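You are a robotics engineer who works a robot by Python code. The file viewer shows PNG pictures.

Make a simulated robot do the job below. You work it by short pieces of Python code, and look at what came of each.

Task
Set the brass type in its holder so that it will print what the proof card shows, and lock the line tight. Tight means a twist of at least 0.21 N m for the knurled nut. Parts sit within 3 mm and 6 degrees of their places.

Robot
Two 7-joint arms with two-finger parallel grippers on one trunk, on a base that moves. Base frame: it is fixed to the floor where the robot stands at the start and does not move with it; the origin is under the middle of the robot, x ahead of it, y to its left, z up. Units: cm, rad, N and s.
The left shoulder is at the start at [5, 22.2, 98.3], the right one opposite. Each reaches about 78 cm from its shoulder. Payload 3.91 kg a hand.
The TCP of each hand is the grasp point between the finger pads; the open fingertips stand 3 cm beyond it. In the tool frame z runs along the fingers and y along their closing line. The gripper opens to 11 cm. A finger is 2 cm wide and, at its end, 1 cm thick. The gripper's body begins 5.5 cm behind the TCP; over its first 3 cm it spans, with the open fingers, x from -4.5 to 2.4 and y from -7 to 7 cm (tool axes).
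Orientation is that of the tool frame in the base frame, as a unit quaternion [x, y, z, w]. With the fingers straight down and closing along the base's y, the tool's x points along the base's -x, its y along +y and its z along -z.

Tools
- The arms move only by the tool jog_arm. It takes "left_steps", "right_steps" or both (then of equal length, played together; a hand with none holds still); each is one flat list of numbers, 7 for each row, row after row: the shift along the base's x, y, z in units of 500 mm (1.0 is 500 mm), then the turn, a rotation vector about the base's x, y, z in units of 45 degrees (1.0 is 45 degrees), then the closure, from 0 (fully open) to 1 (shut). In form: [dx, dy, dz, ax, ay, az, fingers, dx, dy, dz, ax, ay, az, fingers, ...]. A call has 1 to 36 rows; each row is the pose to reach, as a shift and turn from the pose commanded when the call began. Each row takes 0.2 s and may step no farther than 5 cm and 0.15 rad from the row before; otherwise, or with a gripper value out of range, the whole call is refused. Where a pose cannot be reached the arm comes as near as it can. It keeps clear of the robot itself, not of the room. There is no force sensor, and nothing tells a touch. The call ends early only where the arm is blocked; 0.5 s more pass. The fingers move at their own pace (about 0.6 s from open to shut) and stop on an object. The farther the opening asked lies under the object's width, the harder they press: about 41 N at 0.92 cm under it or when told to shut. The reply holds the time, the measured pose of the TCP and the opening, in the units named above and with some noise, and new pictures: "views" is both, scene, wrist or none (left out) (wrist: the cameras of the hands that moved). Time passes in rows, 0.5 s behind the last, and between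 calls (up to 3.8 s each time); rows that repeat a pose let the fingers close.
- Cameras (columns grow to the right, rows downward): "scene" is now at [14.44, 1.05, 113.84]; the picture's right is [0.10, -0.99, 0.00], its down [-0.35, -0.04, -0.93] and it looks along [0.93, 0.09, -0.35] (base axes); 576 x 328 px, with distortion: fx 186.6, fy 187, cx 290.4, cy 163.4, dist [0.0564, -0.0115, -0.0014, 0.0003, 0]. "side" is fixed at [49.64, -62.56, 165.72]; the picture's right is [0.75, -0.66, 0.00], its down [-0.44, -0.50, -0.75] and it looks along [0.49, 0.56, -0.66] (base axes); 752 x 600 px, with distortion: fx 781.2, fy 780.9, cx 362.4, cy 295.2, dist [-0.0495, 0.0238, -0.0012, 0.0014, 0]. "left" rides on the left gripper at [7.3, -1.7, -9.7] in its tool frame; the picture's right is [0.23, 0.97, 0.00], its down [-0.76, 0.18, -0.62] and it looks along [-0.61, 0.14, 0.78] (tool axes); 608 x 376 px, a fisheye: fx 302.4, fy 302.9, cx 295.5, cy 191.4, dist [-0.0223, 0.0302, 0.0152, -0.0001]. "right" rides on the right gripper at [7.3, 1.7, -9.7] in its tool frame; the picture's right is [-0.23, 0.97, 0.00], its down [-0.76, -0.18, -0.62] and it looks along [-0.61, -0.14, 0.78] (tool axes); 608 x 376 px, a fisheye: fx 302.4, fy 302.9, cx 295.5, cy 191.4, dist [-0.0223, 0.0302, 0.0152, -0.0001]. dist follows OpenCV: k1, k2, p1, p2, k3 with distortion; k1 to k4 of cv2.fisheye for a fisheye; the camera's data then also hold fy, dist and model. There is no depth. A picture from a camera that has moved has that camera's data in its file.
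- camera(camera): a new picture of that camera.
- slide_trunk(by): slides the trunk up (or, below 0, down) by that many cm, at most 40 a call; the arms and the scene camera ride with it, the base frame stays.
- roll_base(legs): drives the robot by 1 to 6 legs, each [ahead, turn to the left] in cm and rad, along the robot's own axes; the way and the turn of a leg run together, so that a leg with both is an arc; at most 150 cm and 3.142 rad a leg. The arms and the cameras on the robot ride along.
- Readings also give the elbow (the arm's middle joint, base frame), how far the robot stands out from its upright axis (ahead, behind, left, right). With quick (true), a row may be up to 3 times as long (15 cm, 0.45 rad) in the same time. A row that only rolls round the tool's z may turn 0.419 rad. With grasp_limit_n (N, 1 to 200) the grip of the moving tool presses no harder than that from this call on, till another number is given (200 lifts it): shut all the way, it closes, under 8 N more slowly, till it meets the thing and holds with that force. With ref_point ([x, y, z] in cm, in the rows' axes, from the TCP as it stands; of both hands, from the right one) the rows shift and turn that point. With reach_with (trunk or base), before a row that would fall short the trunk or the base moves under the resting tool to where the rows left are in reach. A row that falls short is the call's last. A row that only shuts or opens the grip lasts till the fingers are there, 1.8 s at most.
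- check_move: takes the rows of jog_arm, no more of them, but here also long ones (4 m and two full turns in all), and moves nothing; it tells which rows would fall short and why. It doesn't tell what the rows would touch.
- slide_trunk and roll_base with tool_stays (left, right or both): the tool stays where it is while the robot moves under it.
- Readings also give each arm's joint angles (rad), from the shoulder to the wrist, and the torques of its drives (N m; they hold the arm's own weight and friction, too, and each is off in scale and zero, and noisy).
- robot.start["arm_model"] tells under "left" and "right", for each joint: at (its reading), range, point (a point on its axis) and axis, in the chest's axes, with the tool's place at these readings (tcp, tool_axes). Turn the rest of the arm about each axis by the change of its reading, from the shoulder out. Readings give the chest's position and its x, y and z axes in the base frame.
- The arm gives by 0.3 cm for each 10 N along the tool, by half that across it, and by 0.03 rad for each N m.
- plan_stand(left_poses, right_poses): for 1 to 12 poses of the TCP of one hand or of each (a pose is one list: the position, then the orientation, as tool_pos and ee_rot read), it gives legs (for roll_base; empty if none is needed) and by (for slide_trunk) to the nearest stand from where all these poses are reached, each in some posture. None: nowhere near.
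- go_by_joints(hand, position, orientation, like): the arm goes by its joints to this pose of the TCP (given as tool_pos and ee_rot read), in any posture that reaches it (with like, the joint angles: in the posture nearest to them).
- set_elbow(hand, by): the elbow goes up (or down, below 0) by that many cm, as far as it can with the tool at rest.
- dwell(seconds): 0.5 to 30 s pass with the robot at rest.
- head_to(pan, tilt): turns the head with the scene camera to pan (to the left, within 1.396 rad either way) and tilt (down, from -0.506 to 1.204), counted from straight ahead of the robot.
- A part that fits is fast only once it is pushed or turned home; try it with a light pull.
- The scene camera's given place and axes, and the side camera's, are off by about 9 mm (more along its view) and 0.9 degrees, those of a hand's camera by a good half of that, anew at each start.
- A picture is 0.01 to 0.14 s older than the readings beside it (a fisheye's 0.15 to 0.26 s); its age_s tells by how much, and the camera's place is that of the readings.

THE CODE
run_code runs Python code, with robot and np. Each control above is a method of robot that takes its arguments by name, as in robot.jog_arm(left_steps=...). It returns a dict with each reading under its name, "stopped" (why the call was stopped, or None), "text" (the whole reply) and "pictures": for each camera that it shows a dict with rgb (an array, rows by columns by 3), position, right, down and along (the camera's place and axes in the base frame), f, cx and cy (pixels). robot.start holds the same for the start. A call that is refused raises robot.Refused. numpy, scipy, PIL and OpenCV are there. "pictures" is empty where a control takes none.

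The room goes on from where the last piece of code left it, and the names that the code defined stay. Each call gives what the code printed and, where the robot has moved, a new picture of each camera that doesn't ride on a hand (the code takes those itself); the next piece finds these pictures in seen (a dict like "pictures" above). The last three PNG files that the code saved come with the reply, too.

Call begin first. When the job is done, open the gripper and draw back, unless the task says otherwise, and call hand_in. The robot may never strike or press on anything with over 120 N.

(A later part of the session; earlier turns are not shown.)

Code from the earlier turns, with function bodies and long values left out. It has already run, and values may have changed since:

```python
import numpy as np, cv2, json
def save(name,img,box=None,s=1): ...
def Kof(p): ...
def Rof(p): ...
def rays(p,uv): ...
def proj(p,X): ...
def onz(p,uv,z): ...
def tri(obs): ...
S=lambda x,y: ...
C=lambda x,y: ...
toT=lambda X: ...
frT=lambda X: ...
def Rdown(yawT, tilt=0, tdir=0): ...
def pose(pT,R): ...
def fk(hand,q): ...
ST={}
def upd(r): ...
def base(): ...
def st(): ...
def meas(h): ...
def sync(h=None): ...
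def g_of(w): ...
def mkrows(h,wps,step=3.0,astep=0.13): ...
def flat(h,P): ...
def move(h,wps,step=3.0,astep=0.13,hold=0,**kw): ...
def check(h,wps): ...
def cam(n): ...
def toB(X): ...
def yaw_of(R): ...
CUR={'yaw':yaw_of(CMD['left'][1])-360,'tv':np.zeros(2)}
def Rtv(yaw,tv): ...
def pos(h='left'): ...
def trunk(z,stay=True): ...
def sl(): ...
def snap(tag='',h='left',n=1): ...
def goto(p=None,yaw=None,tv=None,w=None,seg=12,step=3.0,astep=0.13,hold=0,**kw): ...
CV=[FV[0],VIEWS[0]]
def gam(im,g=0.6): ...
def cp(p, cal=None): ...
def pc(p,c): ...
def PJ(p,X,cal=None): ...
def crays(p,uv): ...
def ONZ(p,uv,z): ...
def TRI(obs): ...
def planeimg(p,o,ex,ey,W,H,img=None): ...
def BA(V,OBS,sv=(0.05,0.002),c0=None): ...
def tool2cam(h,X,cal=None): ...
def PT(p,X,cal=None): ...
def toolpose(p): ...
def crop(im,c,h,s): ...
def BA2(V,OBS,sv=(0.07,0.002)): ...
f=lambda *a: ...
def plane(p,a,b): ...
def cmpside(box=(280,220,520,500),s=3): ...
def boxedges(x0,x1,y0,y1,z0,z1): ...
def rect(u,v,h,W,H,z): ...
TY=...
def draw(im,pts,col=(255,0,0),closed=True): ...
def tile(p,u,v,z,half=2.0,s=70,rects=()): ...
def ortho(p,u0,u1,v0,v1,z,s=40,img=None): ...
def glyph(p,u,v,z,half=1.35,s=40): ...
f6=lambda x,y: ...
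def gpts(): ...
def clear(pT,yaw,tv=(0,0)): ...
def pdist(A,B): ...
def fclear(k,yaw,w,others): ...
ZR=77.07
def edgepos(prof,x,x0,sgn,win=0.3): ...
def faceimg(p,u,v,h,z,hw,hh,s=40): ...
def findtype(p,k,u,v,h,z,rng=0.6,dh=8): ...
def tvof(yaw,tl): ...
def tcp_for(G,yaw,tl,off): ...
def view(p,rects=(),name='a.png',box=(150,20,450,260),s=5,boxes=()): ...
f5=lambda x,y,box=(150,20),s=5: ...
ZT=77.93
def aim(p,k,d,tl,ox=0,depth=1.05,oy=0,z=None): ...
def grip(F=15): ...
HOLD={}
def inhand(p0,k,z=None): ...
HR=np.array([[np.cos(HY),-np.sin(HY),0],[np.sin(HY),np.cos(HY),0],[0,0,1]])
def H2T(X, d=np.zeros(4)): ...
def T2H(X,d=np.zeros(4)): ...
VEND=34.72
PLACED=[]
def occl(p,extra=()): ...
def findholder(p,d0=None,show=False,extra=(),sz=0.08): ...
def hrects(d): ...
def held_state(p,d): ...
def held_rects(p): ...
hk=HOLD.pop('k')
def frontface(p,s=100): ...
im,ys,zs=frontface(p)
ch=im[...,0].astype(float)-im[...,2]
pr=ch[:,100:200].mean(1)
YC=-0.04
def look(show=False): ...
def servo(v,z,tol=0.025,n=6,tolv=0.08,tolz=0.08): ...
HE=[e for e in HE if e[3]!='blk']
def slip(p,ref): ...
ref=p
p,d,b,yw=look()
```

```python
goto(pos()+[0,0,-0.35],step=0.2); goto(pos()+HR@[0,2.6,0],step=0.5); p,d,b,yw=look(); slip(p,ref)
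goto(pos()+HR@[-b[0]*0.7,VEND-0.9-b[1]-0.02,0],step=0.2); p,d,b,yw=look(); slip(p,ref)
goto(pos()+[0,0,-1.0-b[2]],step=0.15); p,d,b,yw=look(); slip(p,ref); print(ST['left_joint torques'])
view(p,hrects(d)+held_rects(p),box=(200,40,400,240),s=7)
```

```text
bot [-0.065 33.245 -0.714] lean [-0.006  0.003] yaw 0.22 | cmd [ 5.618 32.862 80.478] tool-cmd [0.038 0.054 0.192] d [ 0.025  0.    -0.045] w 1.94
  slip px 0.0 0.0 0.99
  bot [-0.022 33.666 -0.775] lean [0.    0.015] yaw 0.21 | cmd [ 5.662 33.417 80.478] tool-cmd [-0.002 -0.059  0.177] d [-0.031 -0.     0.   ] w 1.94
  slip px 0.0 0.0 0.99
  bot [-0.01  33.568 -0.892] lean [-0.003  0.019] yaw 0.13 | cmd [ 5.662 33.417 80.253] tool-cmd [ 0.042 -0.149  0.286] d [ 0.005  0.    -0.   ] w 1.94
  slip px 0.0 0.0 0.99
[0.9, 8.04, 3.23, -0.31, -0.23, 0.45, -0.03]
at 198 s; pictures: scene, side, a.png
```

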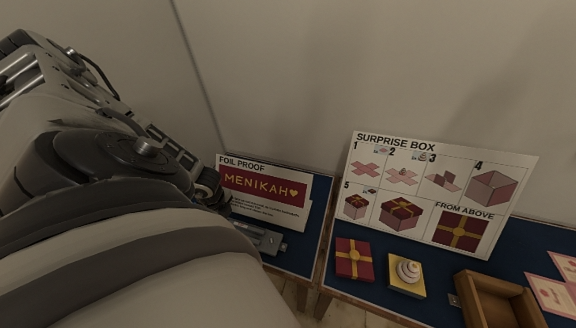

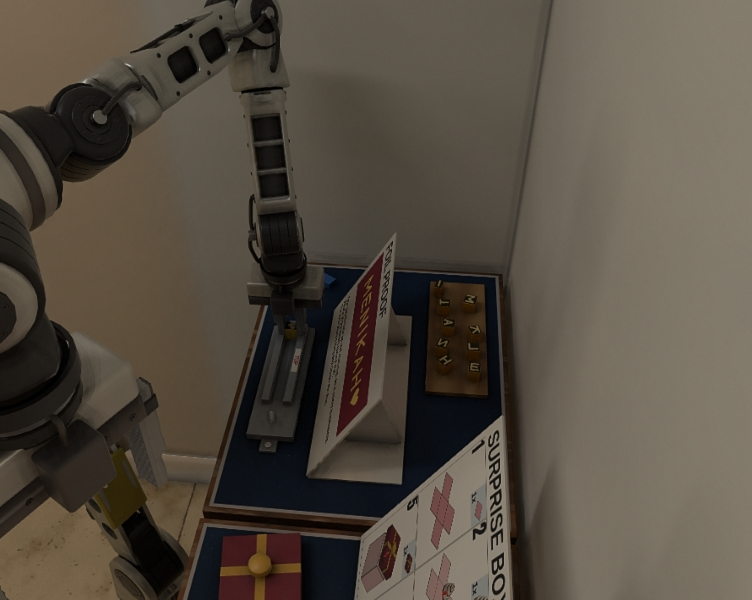

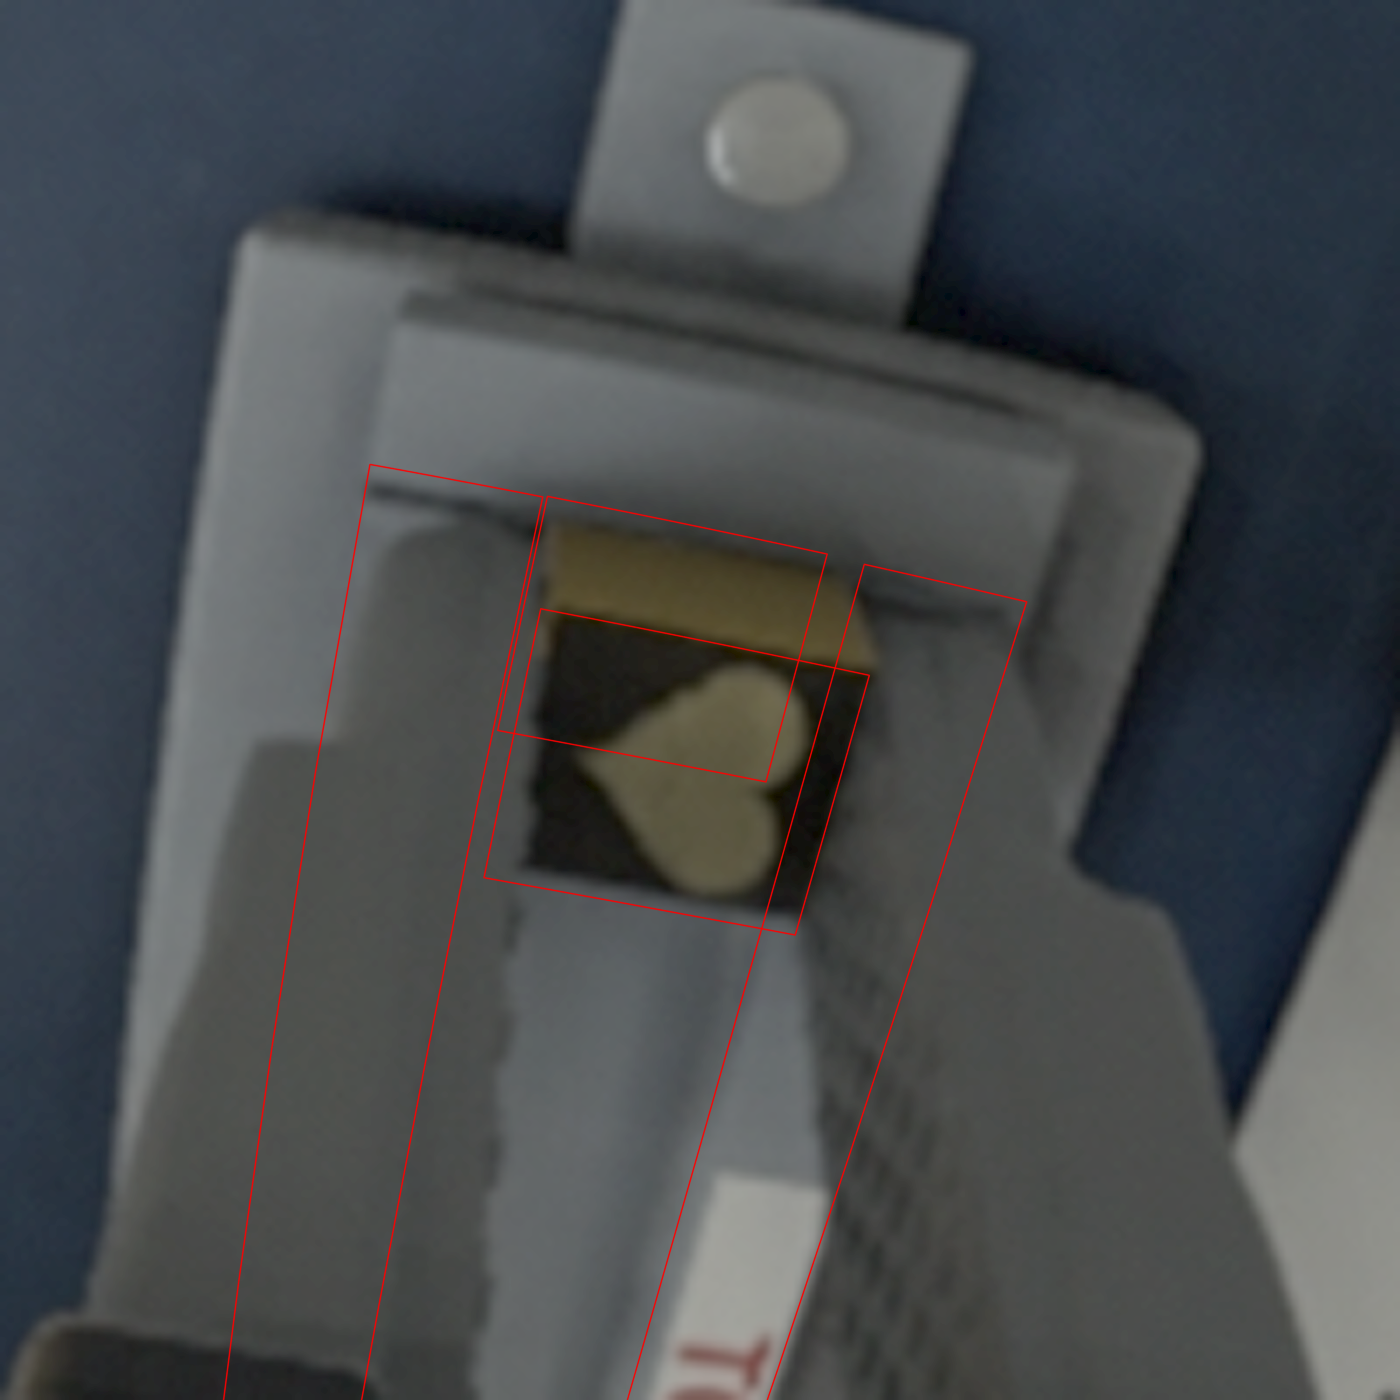

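```python
def release(w=2.9):
    goto(w=w,hold=1); upd(robot.dwell(seconds=0.5))
release(); p1=snap('rel',n=1); slip(p1,ref); HOLD.clear()
goto(pos()+[0,0,3],step=0.7); goto([7,30,86],step=2); goto(yaw=-90,tv=(0,0),w=6); goto([5.7,30,83],step=1.5)
p=snap('chk',n=3); PLACED.append(('heart',VEND-1.8)); d=findholder(p,show=True,sz=0.05); sl()
ZF=ZR-1+2.4
r_=findtype(p,'heart',5.67+d[0],33.8+d[1],0,ZF+d[2]); print(r_,T2H([r_[0],r_[1],ZF+d[2]],d))
view(p,hrects(d)+[rect(*r_[:3],1.8,2,z+d[2]) for z in(ZF,ZR-1)],box=(200,40,400,240),s=7)
```

```text
slip px -1.2 1.2 0.88
  holder d [ 0.028  0.076 -0.048] yaw -0.15 {'labL': (0.0, 1), 'labR': (0.0, 1), 'plate-1': (-0.02, 8), 'plate1': (0.02, 3), 'rail-1': (-0.07, 7), 'rail-2': (-0.0, 11), 'rail1': (0.01, 1), 'rail2': (-0.01, 4)}
tcp [ 5.681 30.087 83.22 ] yaw -90.0 z [ 0.001 -0.003 -1.   ] w 5.97 elb [  1.4  42.4 127.7] q [0.208, 1.829, -1.388, 2.199, -2.278, 0.513, -0.215] chest 122.19
(np.float64(5.721409118401815), np.float64(33.77767391025049), 3.595542806707888, np.float64(0.9433150887489319)) [[ 0.006 33.701  1.4  ]]
at 211 s; pictures: scene, side, a.png
```

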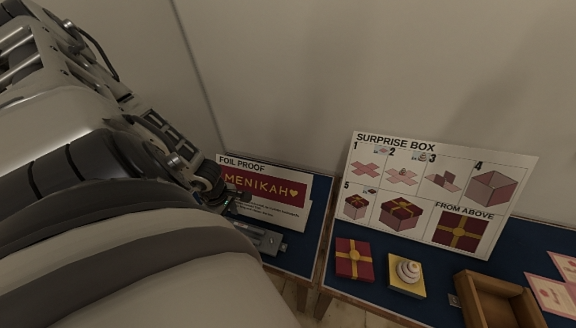

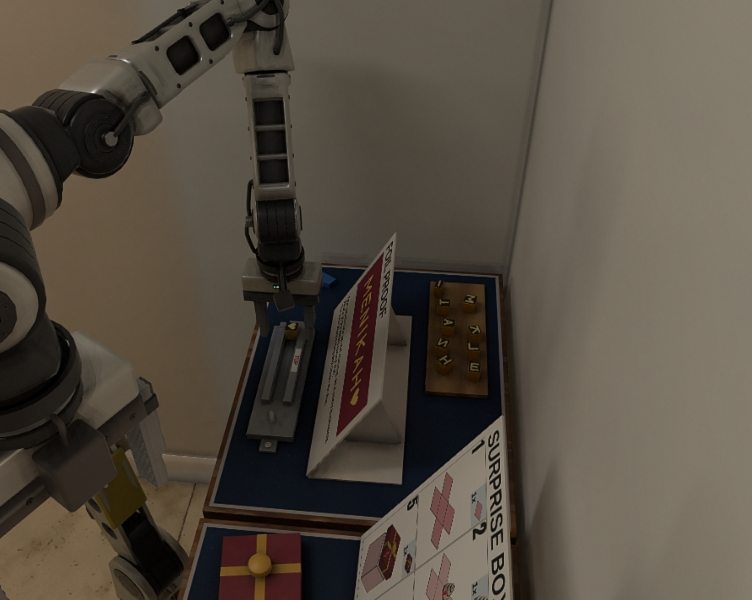

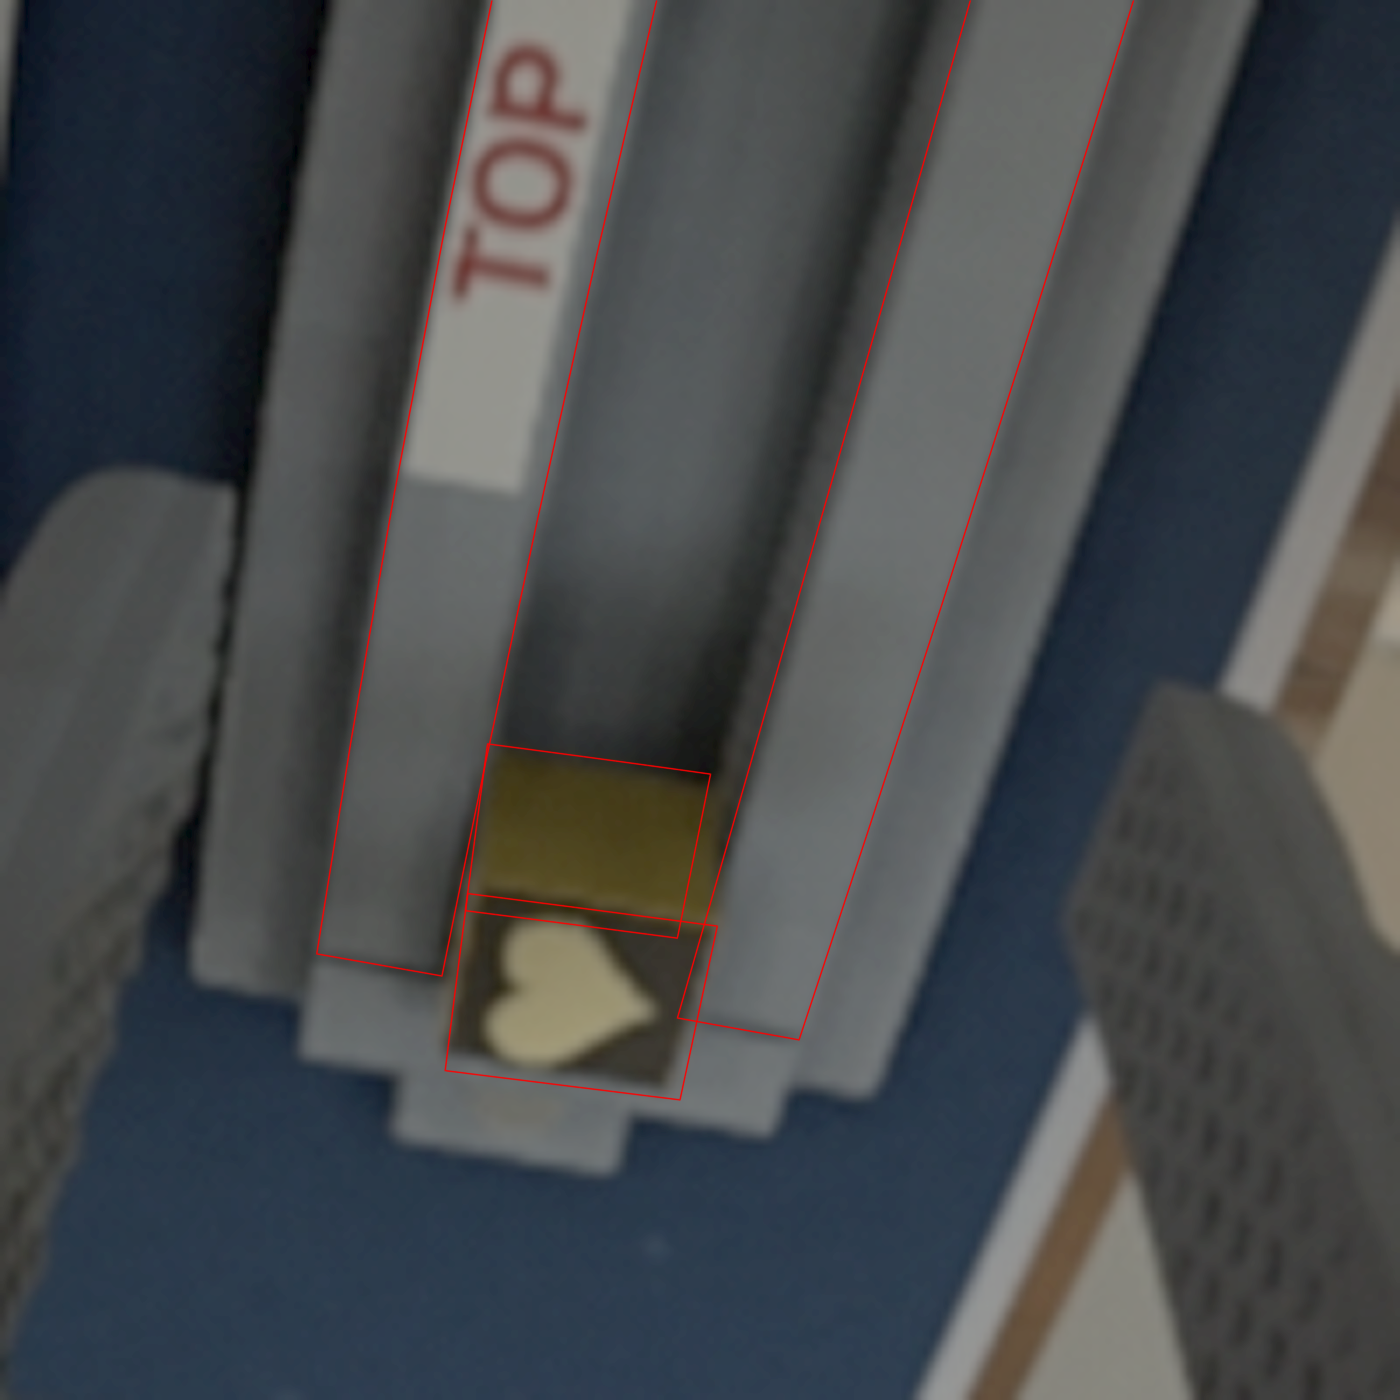

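```python
def to_tray(k,d,tl,w=2.8,tz=None,yaw=None):
    u,v,h,W=TY[k]; yaw=(h+d+180)%360-180 if yaw is None else yaw
    if pos()[0]<20:
        goto([None,None,max(pos()[2],86)],step=2); goto([9,min(max(pos()[1],24),32),92],w=w); goto([14,28,101.5])
    goto([28,min(max(v,28),36),101.5],w=w); goto(yaw=yaw,tv=tvof(yaw,tl))
    T=tcp_for([u,v,ZT-0.5],yaw,tl,[0,0,2.45]); print(T,{a:float(b) for a,b in clear(T,yaw,tvof(yaw,tl)).items()})
    c=T+np.clip([31.5-T[0],43-T[1],0],[-.5,-1,0],[.5,0,0])
    goto([c[0],c[1],101.5])
    if tz: trunk(tz,stay=False)
    goto([c[0],c[1],86],step=2); goto(T+[0,0,2.4],step=1)
def approach(k,d,tl,ox,depth=1.05,oy=0):
    p=snap('hover',n=2); T,yaw,err=aim(p,k,d,tl,ox,depth,oy)
    goto(T+[0,0,1.6]-err*.7,yaw=yaw,tv=tvof(yaw,tl),step=0.7)
    p=snap('hover',n=2); T,yaw,err=aim(p,k,d,tl,ox,depth,oy)
    goto(T-err*.7,yaw=yaw,tv=tvof(yaw,tl),step=0.5); p=snap('pre',n=2); T,yaw,err=aim(p,k,d,tl,ox,depth,oy); sl()
    Rt,t=toolpose(p); print('miss in tool axes',Rt.T@(T-t))
    view(p,[rect(*TY[k][:4],2,ZT)]); return p
to_tray('H',-90,0); p=approach('H',-90,0,-0.2)
```

```text
[30.605 29.1   79.88 ] {'back': 1.4, 'left': 20.4, 'card': 2.3}
pose err [0.374 0.142 2.32 ]
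t: 222.4
left_tool_pos: [114.75, -7.23, 84.6]
left_ee_rot: [-0.675, 0.738, 0.0, -0.001]
left_gripper_width: 2.8
left_joint angles: [-1.173, 2.107, 0.073, 1.307, -0.75, 0.623, -0.642]
left_joint torques: [8.73, 3.56, 3.4, -2.59, -0.09, 0.0, -0.08]
left_elbow: [104.2, 7.21, 126.04]
left hand out of reach, approached as far as the arm can: row 2 (row 2: joint 1 at its end (1 is at the shoulder); short by 0.3 cm and 0.0 rad)
right_tool_pos: [53.51, -30.3, 124.5]
right_ee_rot: [0.625, 0.781, 0.0, 0.0]
right_gripper_width: 11.0
right_joint angles: [1.885, 0.405, -1.306, 1.4, -1.33, 1.993, -2.056]
right_joint torques: [13.1, 1.2, 5.15, -1.12, 0.0, 0.01, -0.01]
right_elbow: [28.8, -21.51, 131.1]
left joints allow a turn about the tool's z of: [2.443, -3.84]
trunk travel left (down, up): [-46.1, 2.1]
robot x, y, heading: [53.16, 16.32, -1.348]
stands out: [50.0, 29.3, 60.9, 39.1]
chest position: [53.34, 16.23, 122.17]
chest axes: [[0.2188, -0.9758, 0.0001], [0.9758, 0.2188, -0.0001], [0.0, 0.0002, 1.0]]
head pan, tilt: [0.852, 0.75]
Traceback (most recent call last):
  File "code44", line 19, in <module>
    to_tray('H',-90,0); p=approach('H',-90,0,-0.2)
    ~~~~~~~^^^^^^^^^^^
  File "code44", line 11, in to_tray
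    goto([c[0],c[1],86],step=2); goto(T+[0,0,2.4],step=1)
                                 ~~~~^^^^^^^^^^^^^^^^^^^^
  File "code16", line 11, in goto
    print(r['text']); sync('left'); CUR['yaw']+= (yaw_of(CMD['left'][1])-y+180)%360-180; raise RuntimeError('reach')
                                                                                         ^^^^^^^^^^^^^^^^^^^^^^^^^^^
RuntimeError: reach
at 222 s; pictures: scene, side
```

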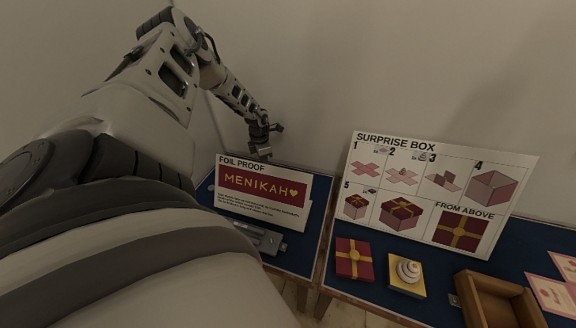

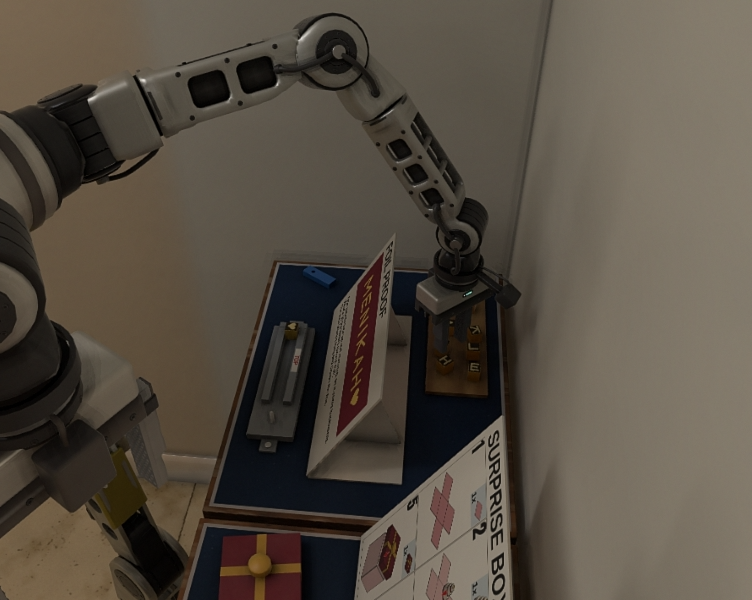

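```python
goto([31,29.2,101.5],step=2); sl()
goto([22,30,101.5],yaw=-70); sl()
goto([15,30,101.5]); sl()
r=upd(robot.set_elbow(hand='left',by=-12)); sl()
```

```text
tcp [ 31.124  29.148 101.51 ] yaw -48.0 z [-0.    -0.004 -1.   ] w 2.8 elb [  7.5  33.  136.7] q [-0.445, 2.22, -0.326, 1.511, -0.747, 0.922, -0.618] chest 121.95
tcp [ 22.195  29.914 101.64 ] yaw -70.1 z [-0.002  0.    -1.   ] w 2.8 elb [  1.7  35.6 140.4] q [-0.077, 2.288, -0.665, 1.918, -0.895, 0.775, -0.871] chest 121.93
tcp [ 14.872  29.91  101.69 ] yaw -69.8 z [ 0.  0. -1.] w 2.8 elb [ -2.8  35.6 143.2] q [0.103, 2.402, -0.881, 2.192, -0.99, 0.653, -0.806] chest 121.95
tcp [ 14.878  29.946 101.68 ] yaw -69.8 z [-0.004  0.001 -1.   ] w 2.8 elb [ -7.3  44.8 131.4] q [0.859, 2.096, -1.178, 2.189, -1.426, 1.183, -0.559] chest 122.04
at 229 s; pictures: scene, side
```

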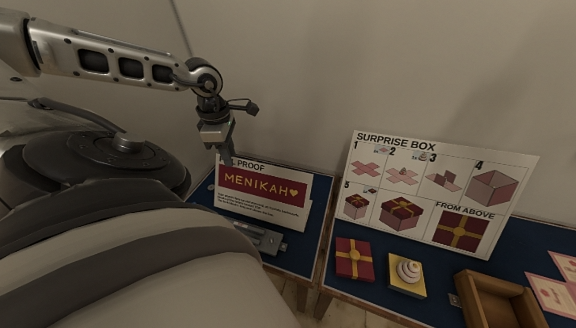

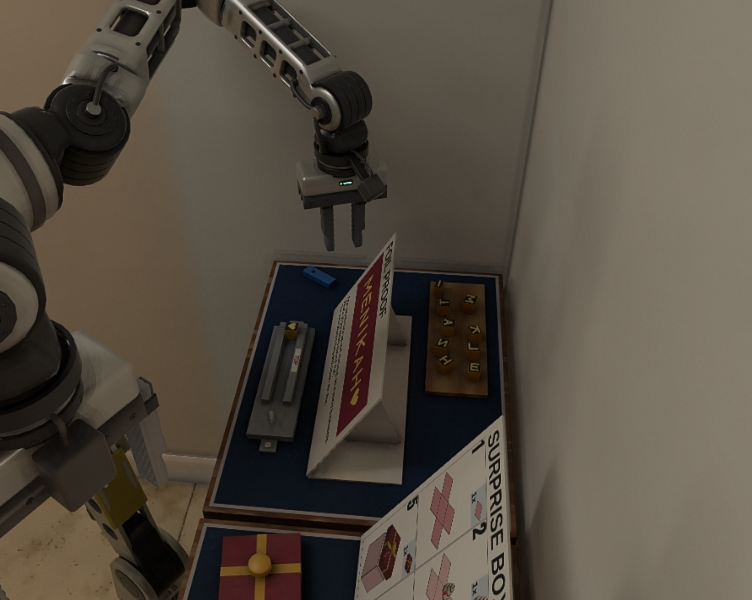

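```python
def fixelbow(dz=2.5):
    by=ST['chest position'][2]+dz-ST['left_elbow'][2]
    if abs(by)>1.5: upd(robot.set_elbow(hand='left',by=float(by)))
def to_tray(k,d,tl,w=2.8,tz=None,yaw=None):
    u,v,h,W=TY[k]; yaw=(h+d+180)%360-180 if yaw is None else yaw
    if pos()[0]<20:
        if pos()[2]<95: goto([None,None,max(pos()[2],86)],step=2); goto([9,min(max(pos()[1],24),30),92],w=w)
        goto([15,26,101.5]); fixelbow()
    goto([28,min(max(v,28),36),101.5],w=w); goto(yaw=yaw,tv=tvof(yaw,tl))
    T=tcp_for([u,v,ZT-0.5],yaw,tl,[0,0,2.45]); print(T,{a:float(b) for a,b in clear(T,yaw,tvof(yaw,tl)).items()})
    c=T+np.clip([31.5-T[0],43-T[1],0],[-.5,-1,0],[.3,0,0])
    goto([c[0],c[1],101.5]); sl()
    if tz: trunk(tz,stay=False)
    goto([c[0],c[1],86],step=2); goto(T+[0,0,2.4],step=1)
to_tray('H',-90,0); p=approach('H',-90,0,-0.2)
```

```text
[30.605 29.1   79.88 ] {'back': 1.4, 'left': 20.4, 'card': 2.3}
tcp [ 30.998  29.115 101.6  ] yaw -48.0 z [ 0.     0.002 -1.   ] w 2.8 elb [  4.9  41.2 121.5] q [1.274, 1.541, -1.307, 1.518, -1.578, 1.538, -0.335] chest 121.84
H at [30.43 29.18 42.01  0.98] target [30.568 29.03  79.88 ] yaw -48.0 tool-cmd [-0.091  0.023  0.171] {'back': 1.4, 'left': 20.5, 'card': 2.3}
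H at [30.48 29.08 41.99  0.98] target [30.613 28.936 79.88 ] yaw -48.0 tool-cmd [-0.011 -0.089  0.163] {'back': 1.4, 'left': 20.6, 'card': 2.3}
H at [30.5  29.05 41.86  0.96] target [30.636 28.902 79.88 ] yaw -48.1 tool-cmd [-0.01  -0.163  0.067] {'back': 1.4, 'left': 20.6, 'card': 2.4}
tcp [30.576 28.852 79.95 ] yaw -48.0 z [ 0.     0.002 -1.   ] w 2.8 elb [  8.8  37.2 115.9] q [0.953, 1.285, -1.597, 1.21, -1.51, 0.93, -0.401] chest 122.14
miss in tool axes [-0.033 -0.063 -0.047]
at 244 s; pictures: scene, side, a.png
```

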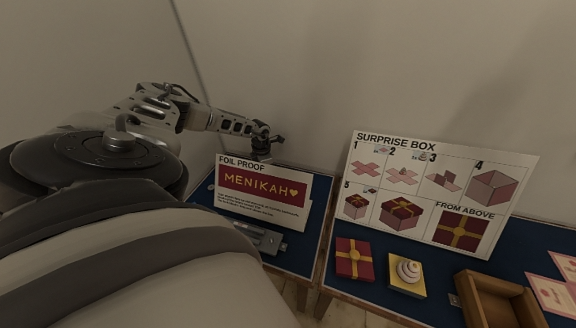

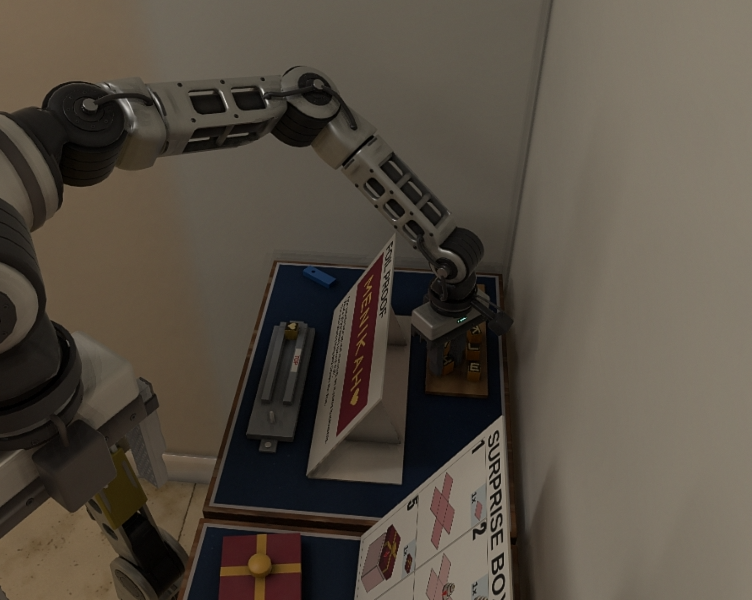

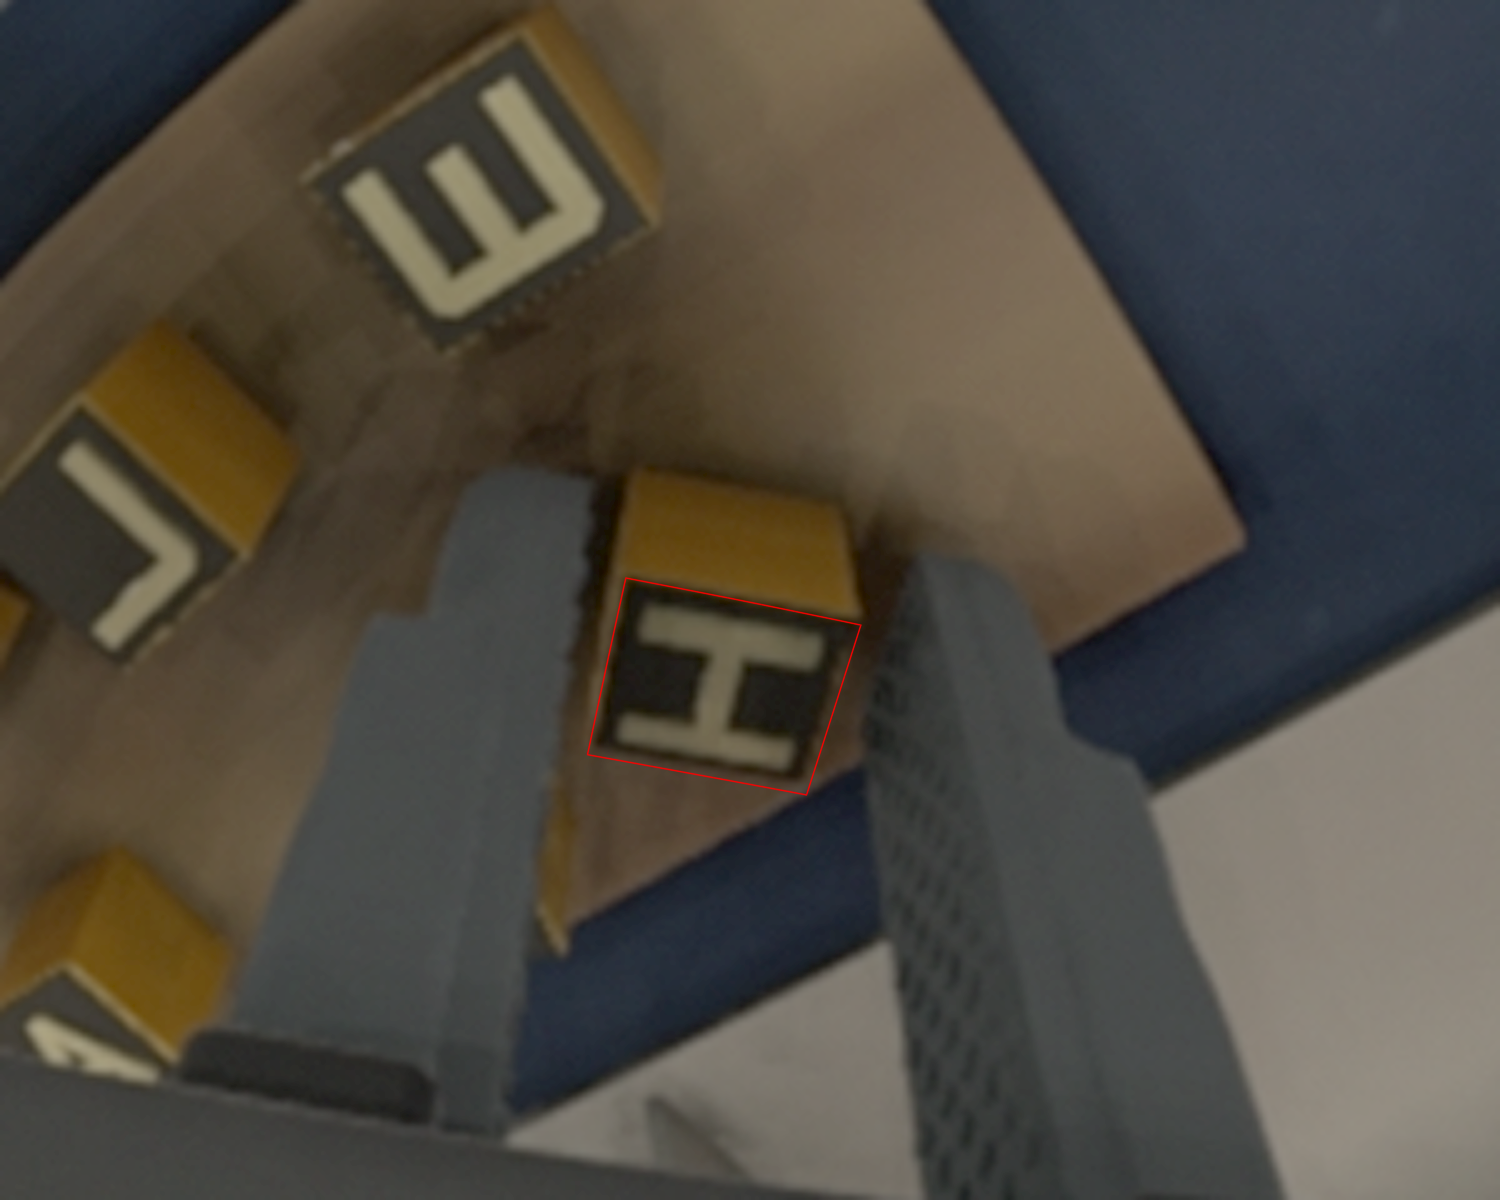

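```python
def take(k,pre,F=15,headfoot=True):
    grip(F); p0=snap('gripped',n=2); inhand(pre,k)
    R=HOLD['R']
    if headfoot:
        x=np.array([0,np.sign(R[1,0]),0]); z=R[:,2]*[1,0,1]; z/=np.linalg.norm(z); HOLD['R']=np.array([x,np.cross(z,x),z]).T
    else:
        y=np.array([0,np.sign(R[1,1]),0]); z=R[:,2]*[1,0,1]; z/=np.linalg.norm(z); HOLD['R']=np.array([np.cross(y,z),y,z]).T
    for a in('top','bot'): HOLD[a][1]=YC
    goto(pos()+[0,0,3],step=1); p=snap('lifted',n=2); slip(p,p0); HOLD['ref']=p
    return p
def to_holder(yaw,tl,v,z=83):
    c=pos(); c=c+np.clip([31.5-c[0],43-c[1],0],[-.5,-1,0],[.3,0,0]); goto([c[0],c[1],86],step=1.5)
    if ST['chest position'][2]<120: trunk(122,stay=False)
    goto([None,None,101.5]); goto([28,min(max(c[1],28),34),101.5]); goto(yaw=yaw,tv=tvof(yaw,tl)); goto([15,26,101.5]); fixelbow()
    goto([8,v,91],step=2); goto([5.68,v,z],step=1.5); sl()
p=take('H',p); view(p,held_rects(p),name='b.png',box=(220,70,380,220),s=5)
to_holder(-90,0,31.2)
p,d,b=servo(31.55,0.3); slip(p,HOLD['ref'])
view(p,hrects(d)+held_rects(p),box=(200,20,400,220),s=7)
```

```text
width 1.96
in hand top [-0.231 -0.058  1.903] bot [-0.228 -0.051  4.303] head axis [ 0.    -1.     0.003] score 0.97
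  slip px 0.0 0.0 0.99
tcp [ 5.632 31.238 83.1  ] yaw -89.9 z [ 0.003  0.001 -1.   ] w 1.96 elb [ -5.8  46.  124. ] q [1.199, 1.932, -2.183, 2.187, -2.145, 0.74, -0.569] chest 121.91
  holder d [-0.041  0.107  0.054] yaw -0.10 {'labL': (0.0, 1), 'plate-1': (-0.02, 4), 'plate1': (0.02, 4), 'rail-1': (-0.07, 5), 'rail-2': (-0.0, 6), 'rail2': (-0.0, 1)}
  bot [ 0.081 31.321  1.806] lean [-0.007 -0.003] yaw 0.02 | cmd [ 5.68 31.2  83.  ] tool-cmd [-0.005 -0.011  0.232] d [-0.041  0.107  0.054] w 1.96
  bot [-0.04  31.516  0.285] lean [-0.007 -0.   ] yaw 0.07 | cmd [ 5.598 31.429 81.494] tool-cmd [-0.009 -0.084  0.18 ] d [-0.009  0.063  0.016] w 1.96
  bot [-0.04  31.519  0.289] lean [-0.007 -0.   ] yaw 0.06 | cmd [ 5.638 31.429 81.494] tool-cmd [-0.05  -0.084  0.18 ] d [-0.009  0.06   0.012] w 1.96
  bot [ 0.059 31.543  0.291] lean [-0.007 -0.002] yaw 0.05 | cmd [ 5.679 31.429 81.494] tool-cmd [-0.002  0.001  0.228] d [-0.021  0.123  0.058] w 1.96
  bot [-0.038 31.53   0.228] lean [-0.009 -0.001] yaw -0.00 | cmd [ 5.619 31.429 81.494] tool-cmd [ 0.032 -0.088  0.096] d [ 0.057  0.046 -0.011] w 1.96
  bot [-0.038 31.531  0.228] lean [-0.009 -0.001] yaw 0.00 | cmd [ 5.658 31.429 81.565] tool-cmd [-0.003 -0.084  0.024] d [ 0.059  0.049 -0.011] w 1.96
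  slip px 0.0 0.0 0.9
at 269 s; pictures: scene, side, b.png, a.png
```

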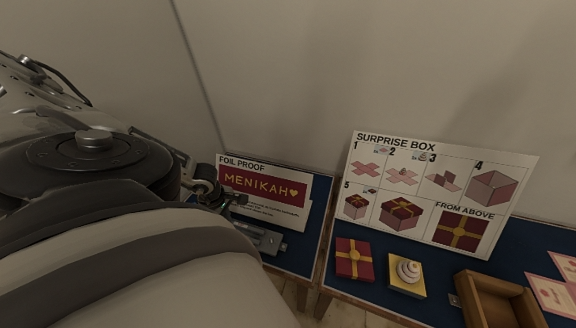

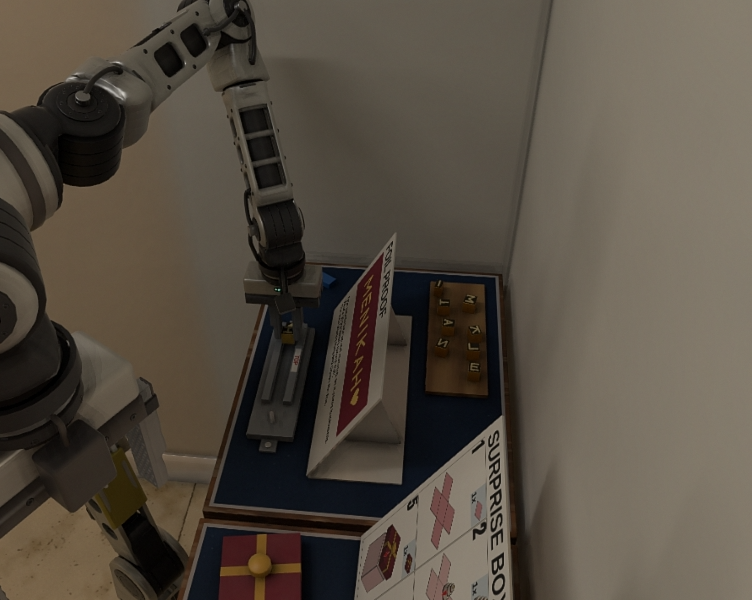

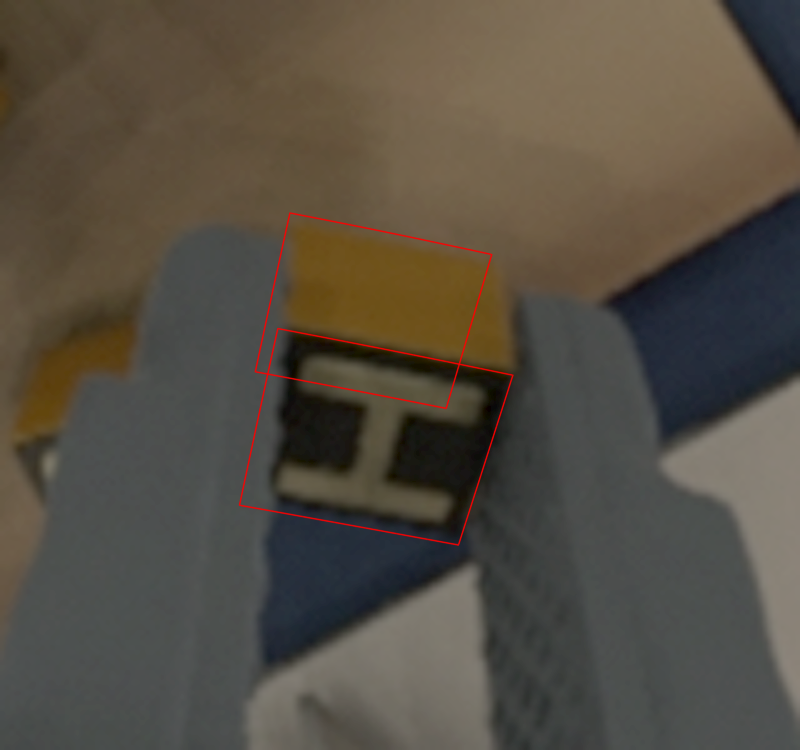

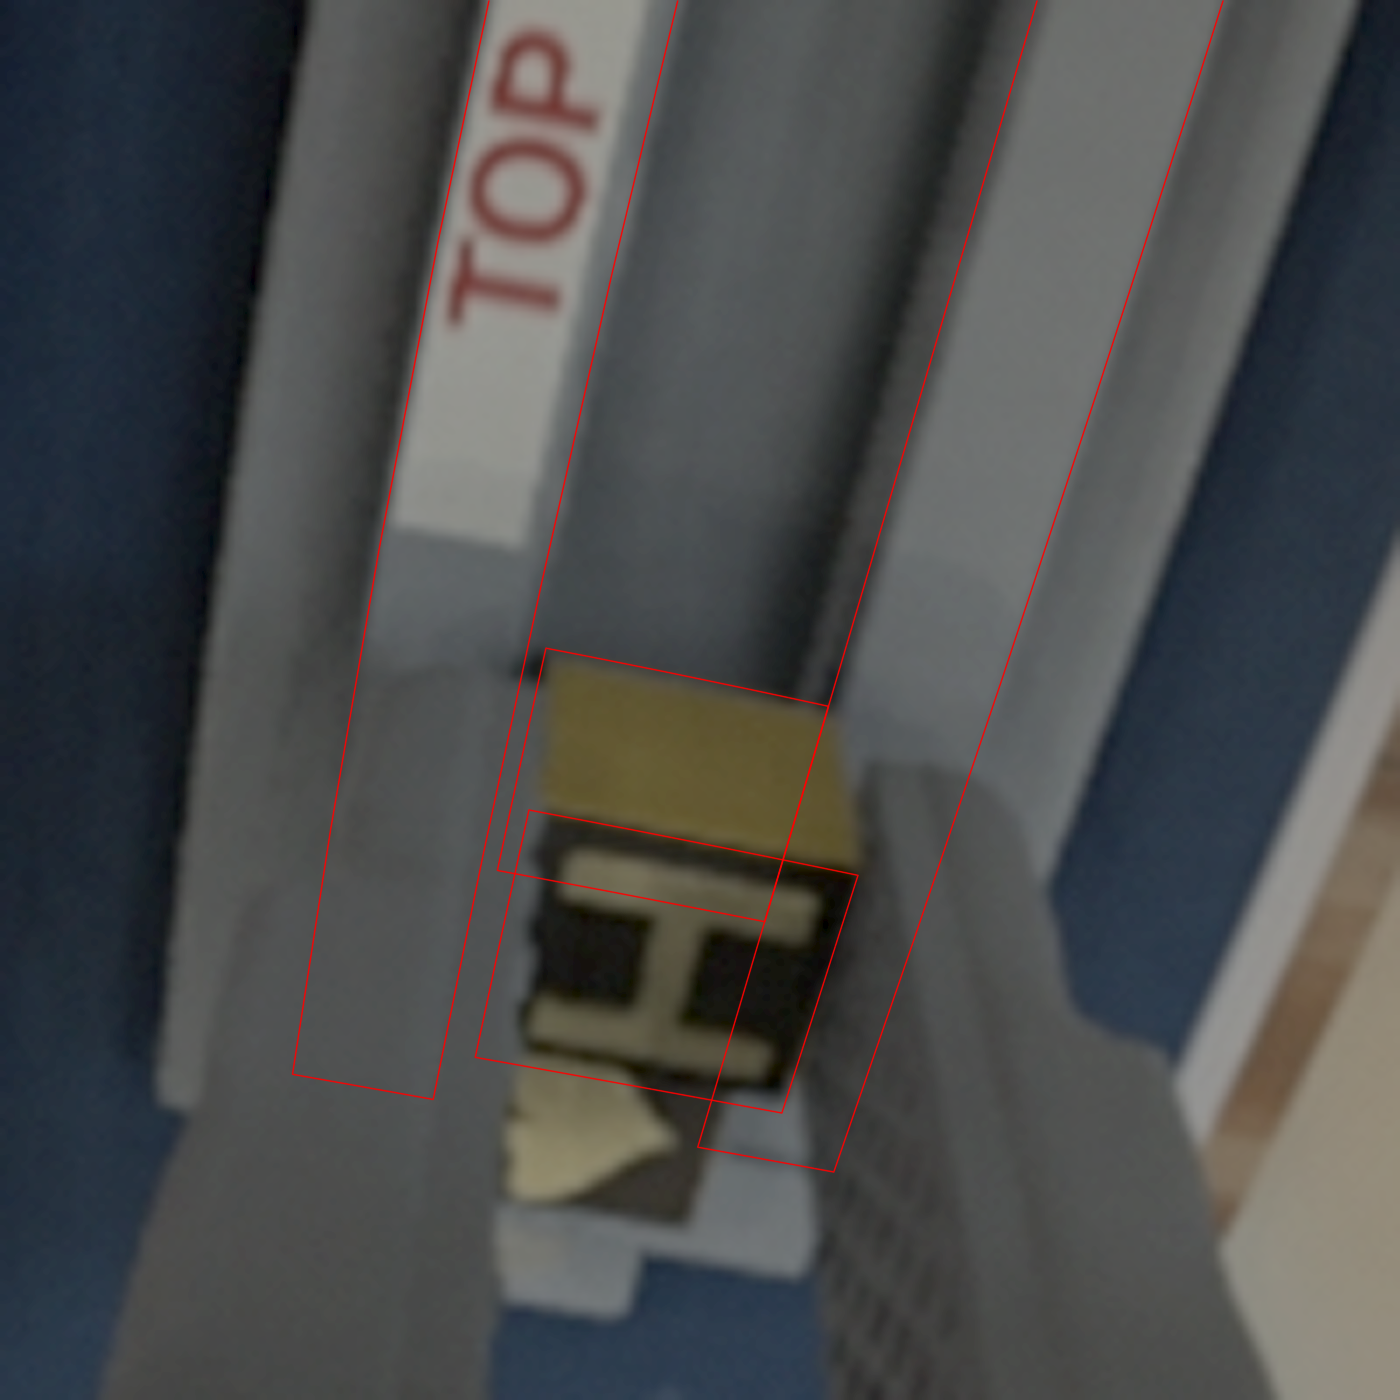

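```python
def enter(b):
    goto(pos()+[-b[0]*0.5,0,-b[2]-0.35],step=0.2); p,d,b,yw=look(); s=slip(p,HOLD['ref']); print(ST['left_joint torques']); return p,d,b,(b[2]<-0.17 and s<0.7)
p,d,b,ok=enter(b); print(ok)
view(p,hrects(d)+held_rects(p),box=(200,20,400,220),s=7)
```

```text
bot [ 0.005 31.537 -0.255] lean [-0.011 -0.006] yaw -0.00 | cmd [ 5.677 31.429 80.987] tool-cmd [ 0.018 -0.09   0.124] d [ 0.057  0.045 -0.006] w 1.96
  slip px 0.0 0.0 0.88
[0.26, 3.85, 3.95, 1.25, 0.01, -0.1, -0.07]
True
at 271 s; pictures: scene, side, a.png
```

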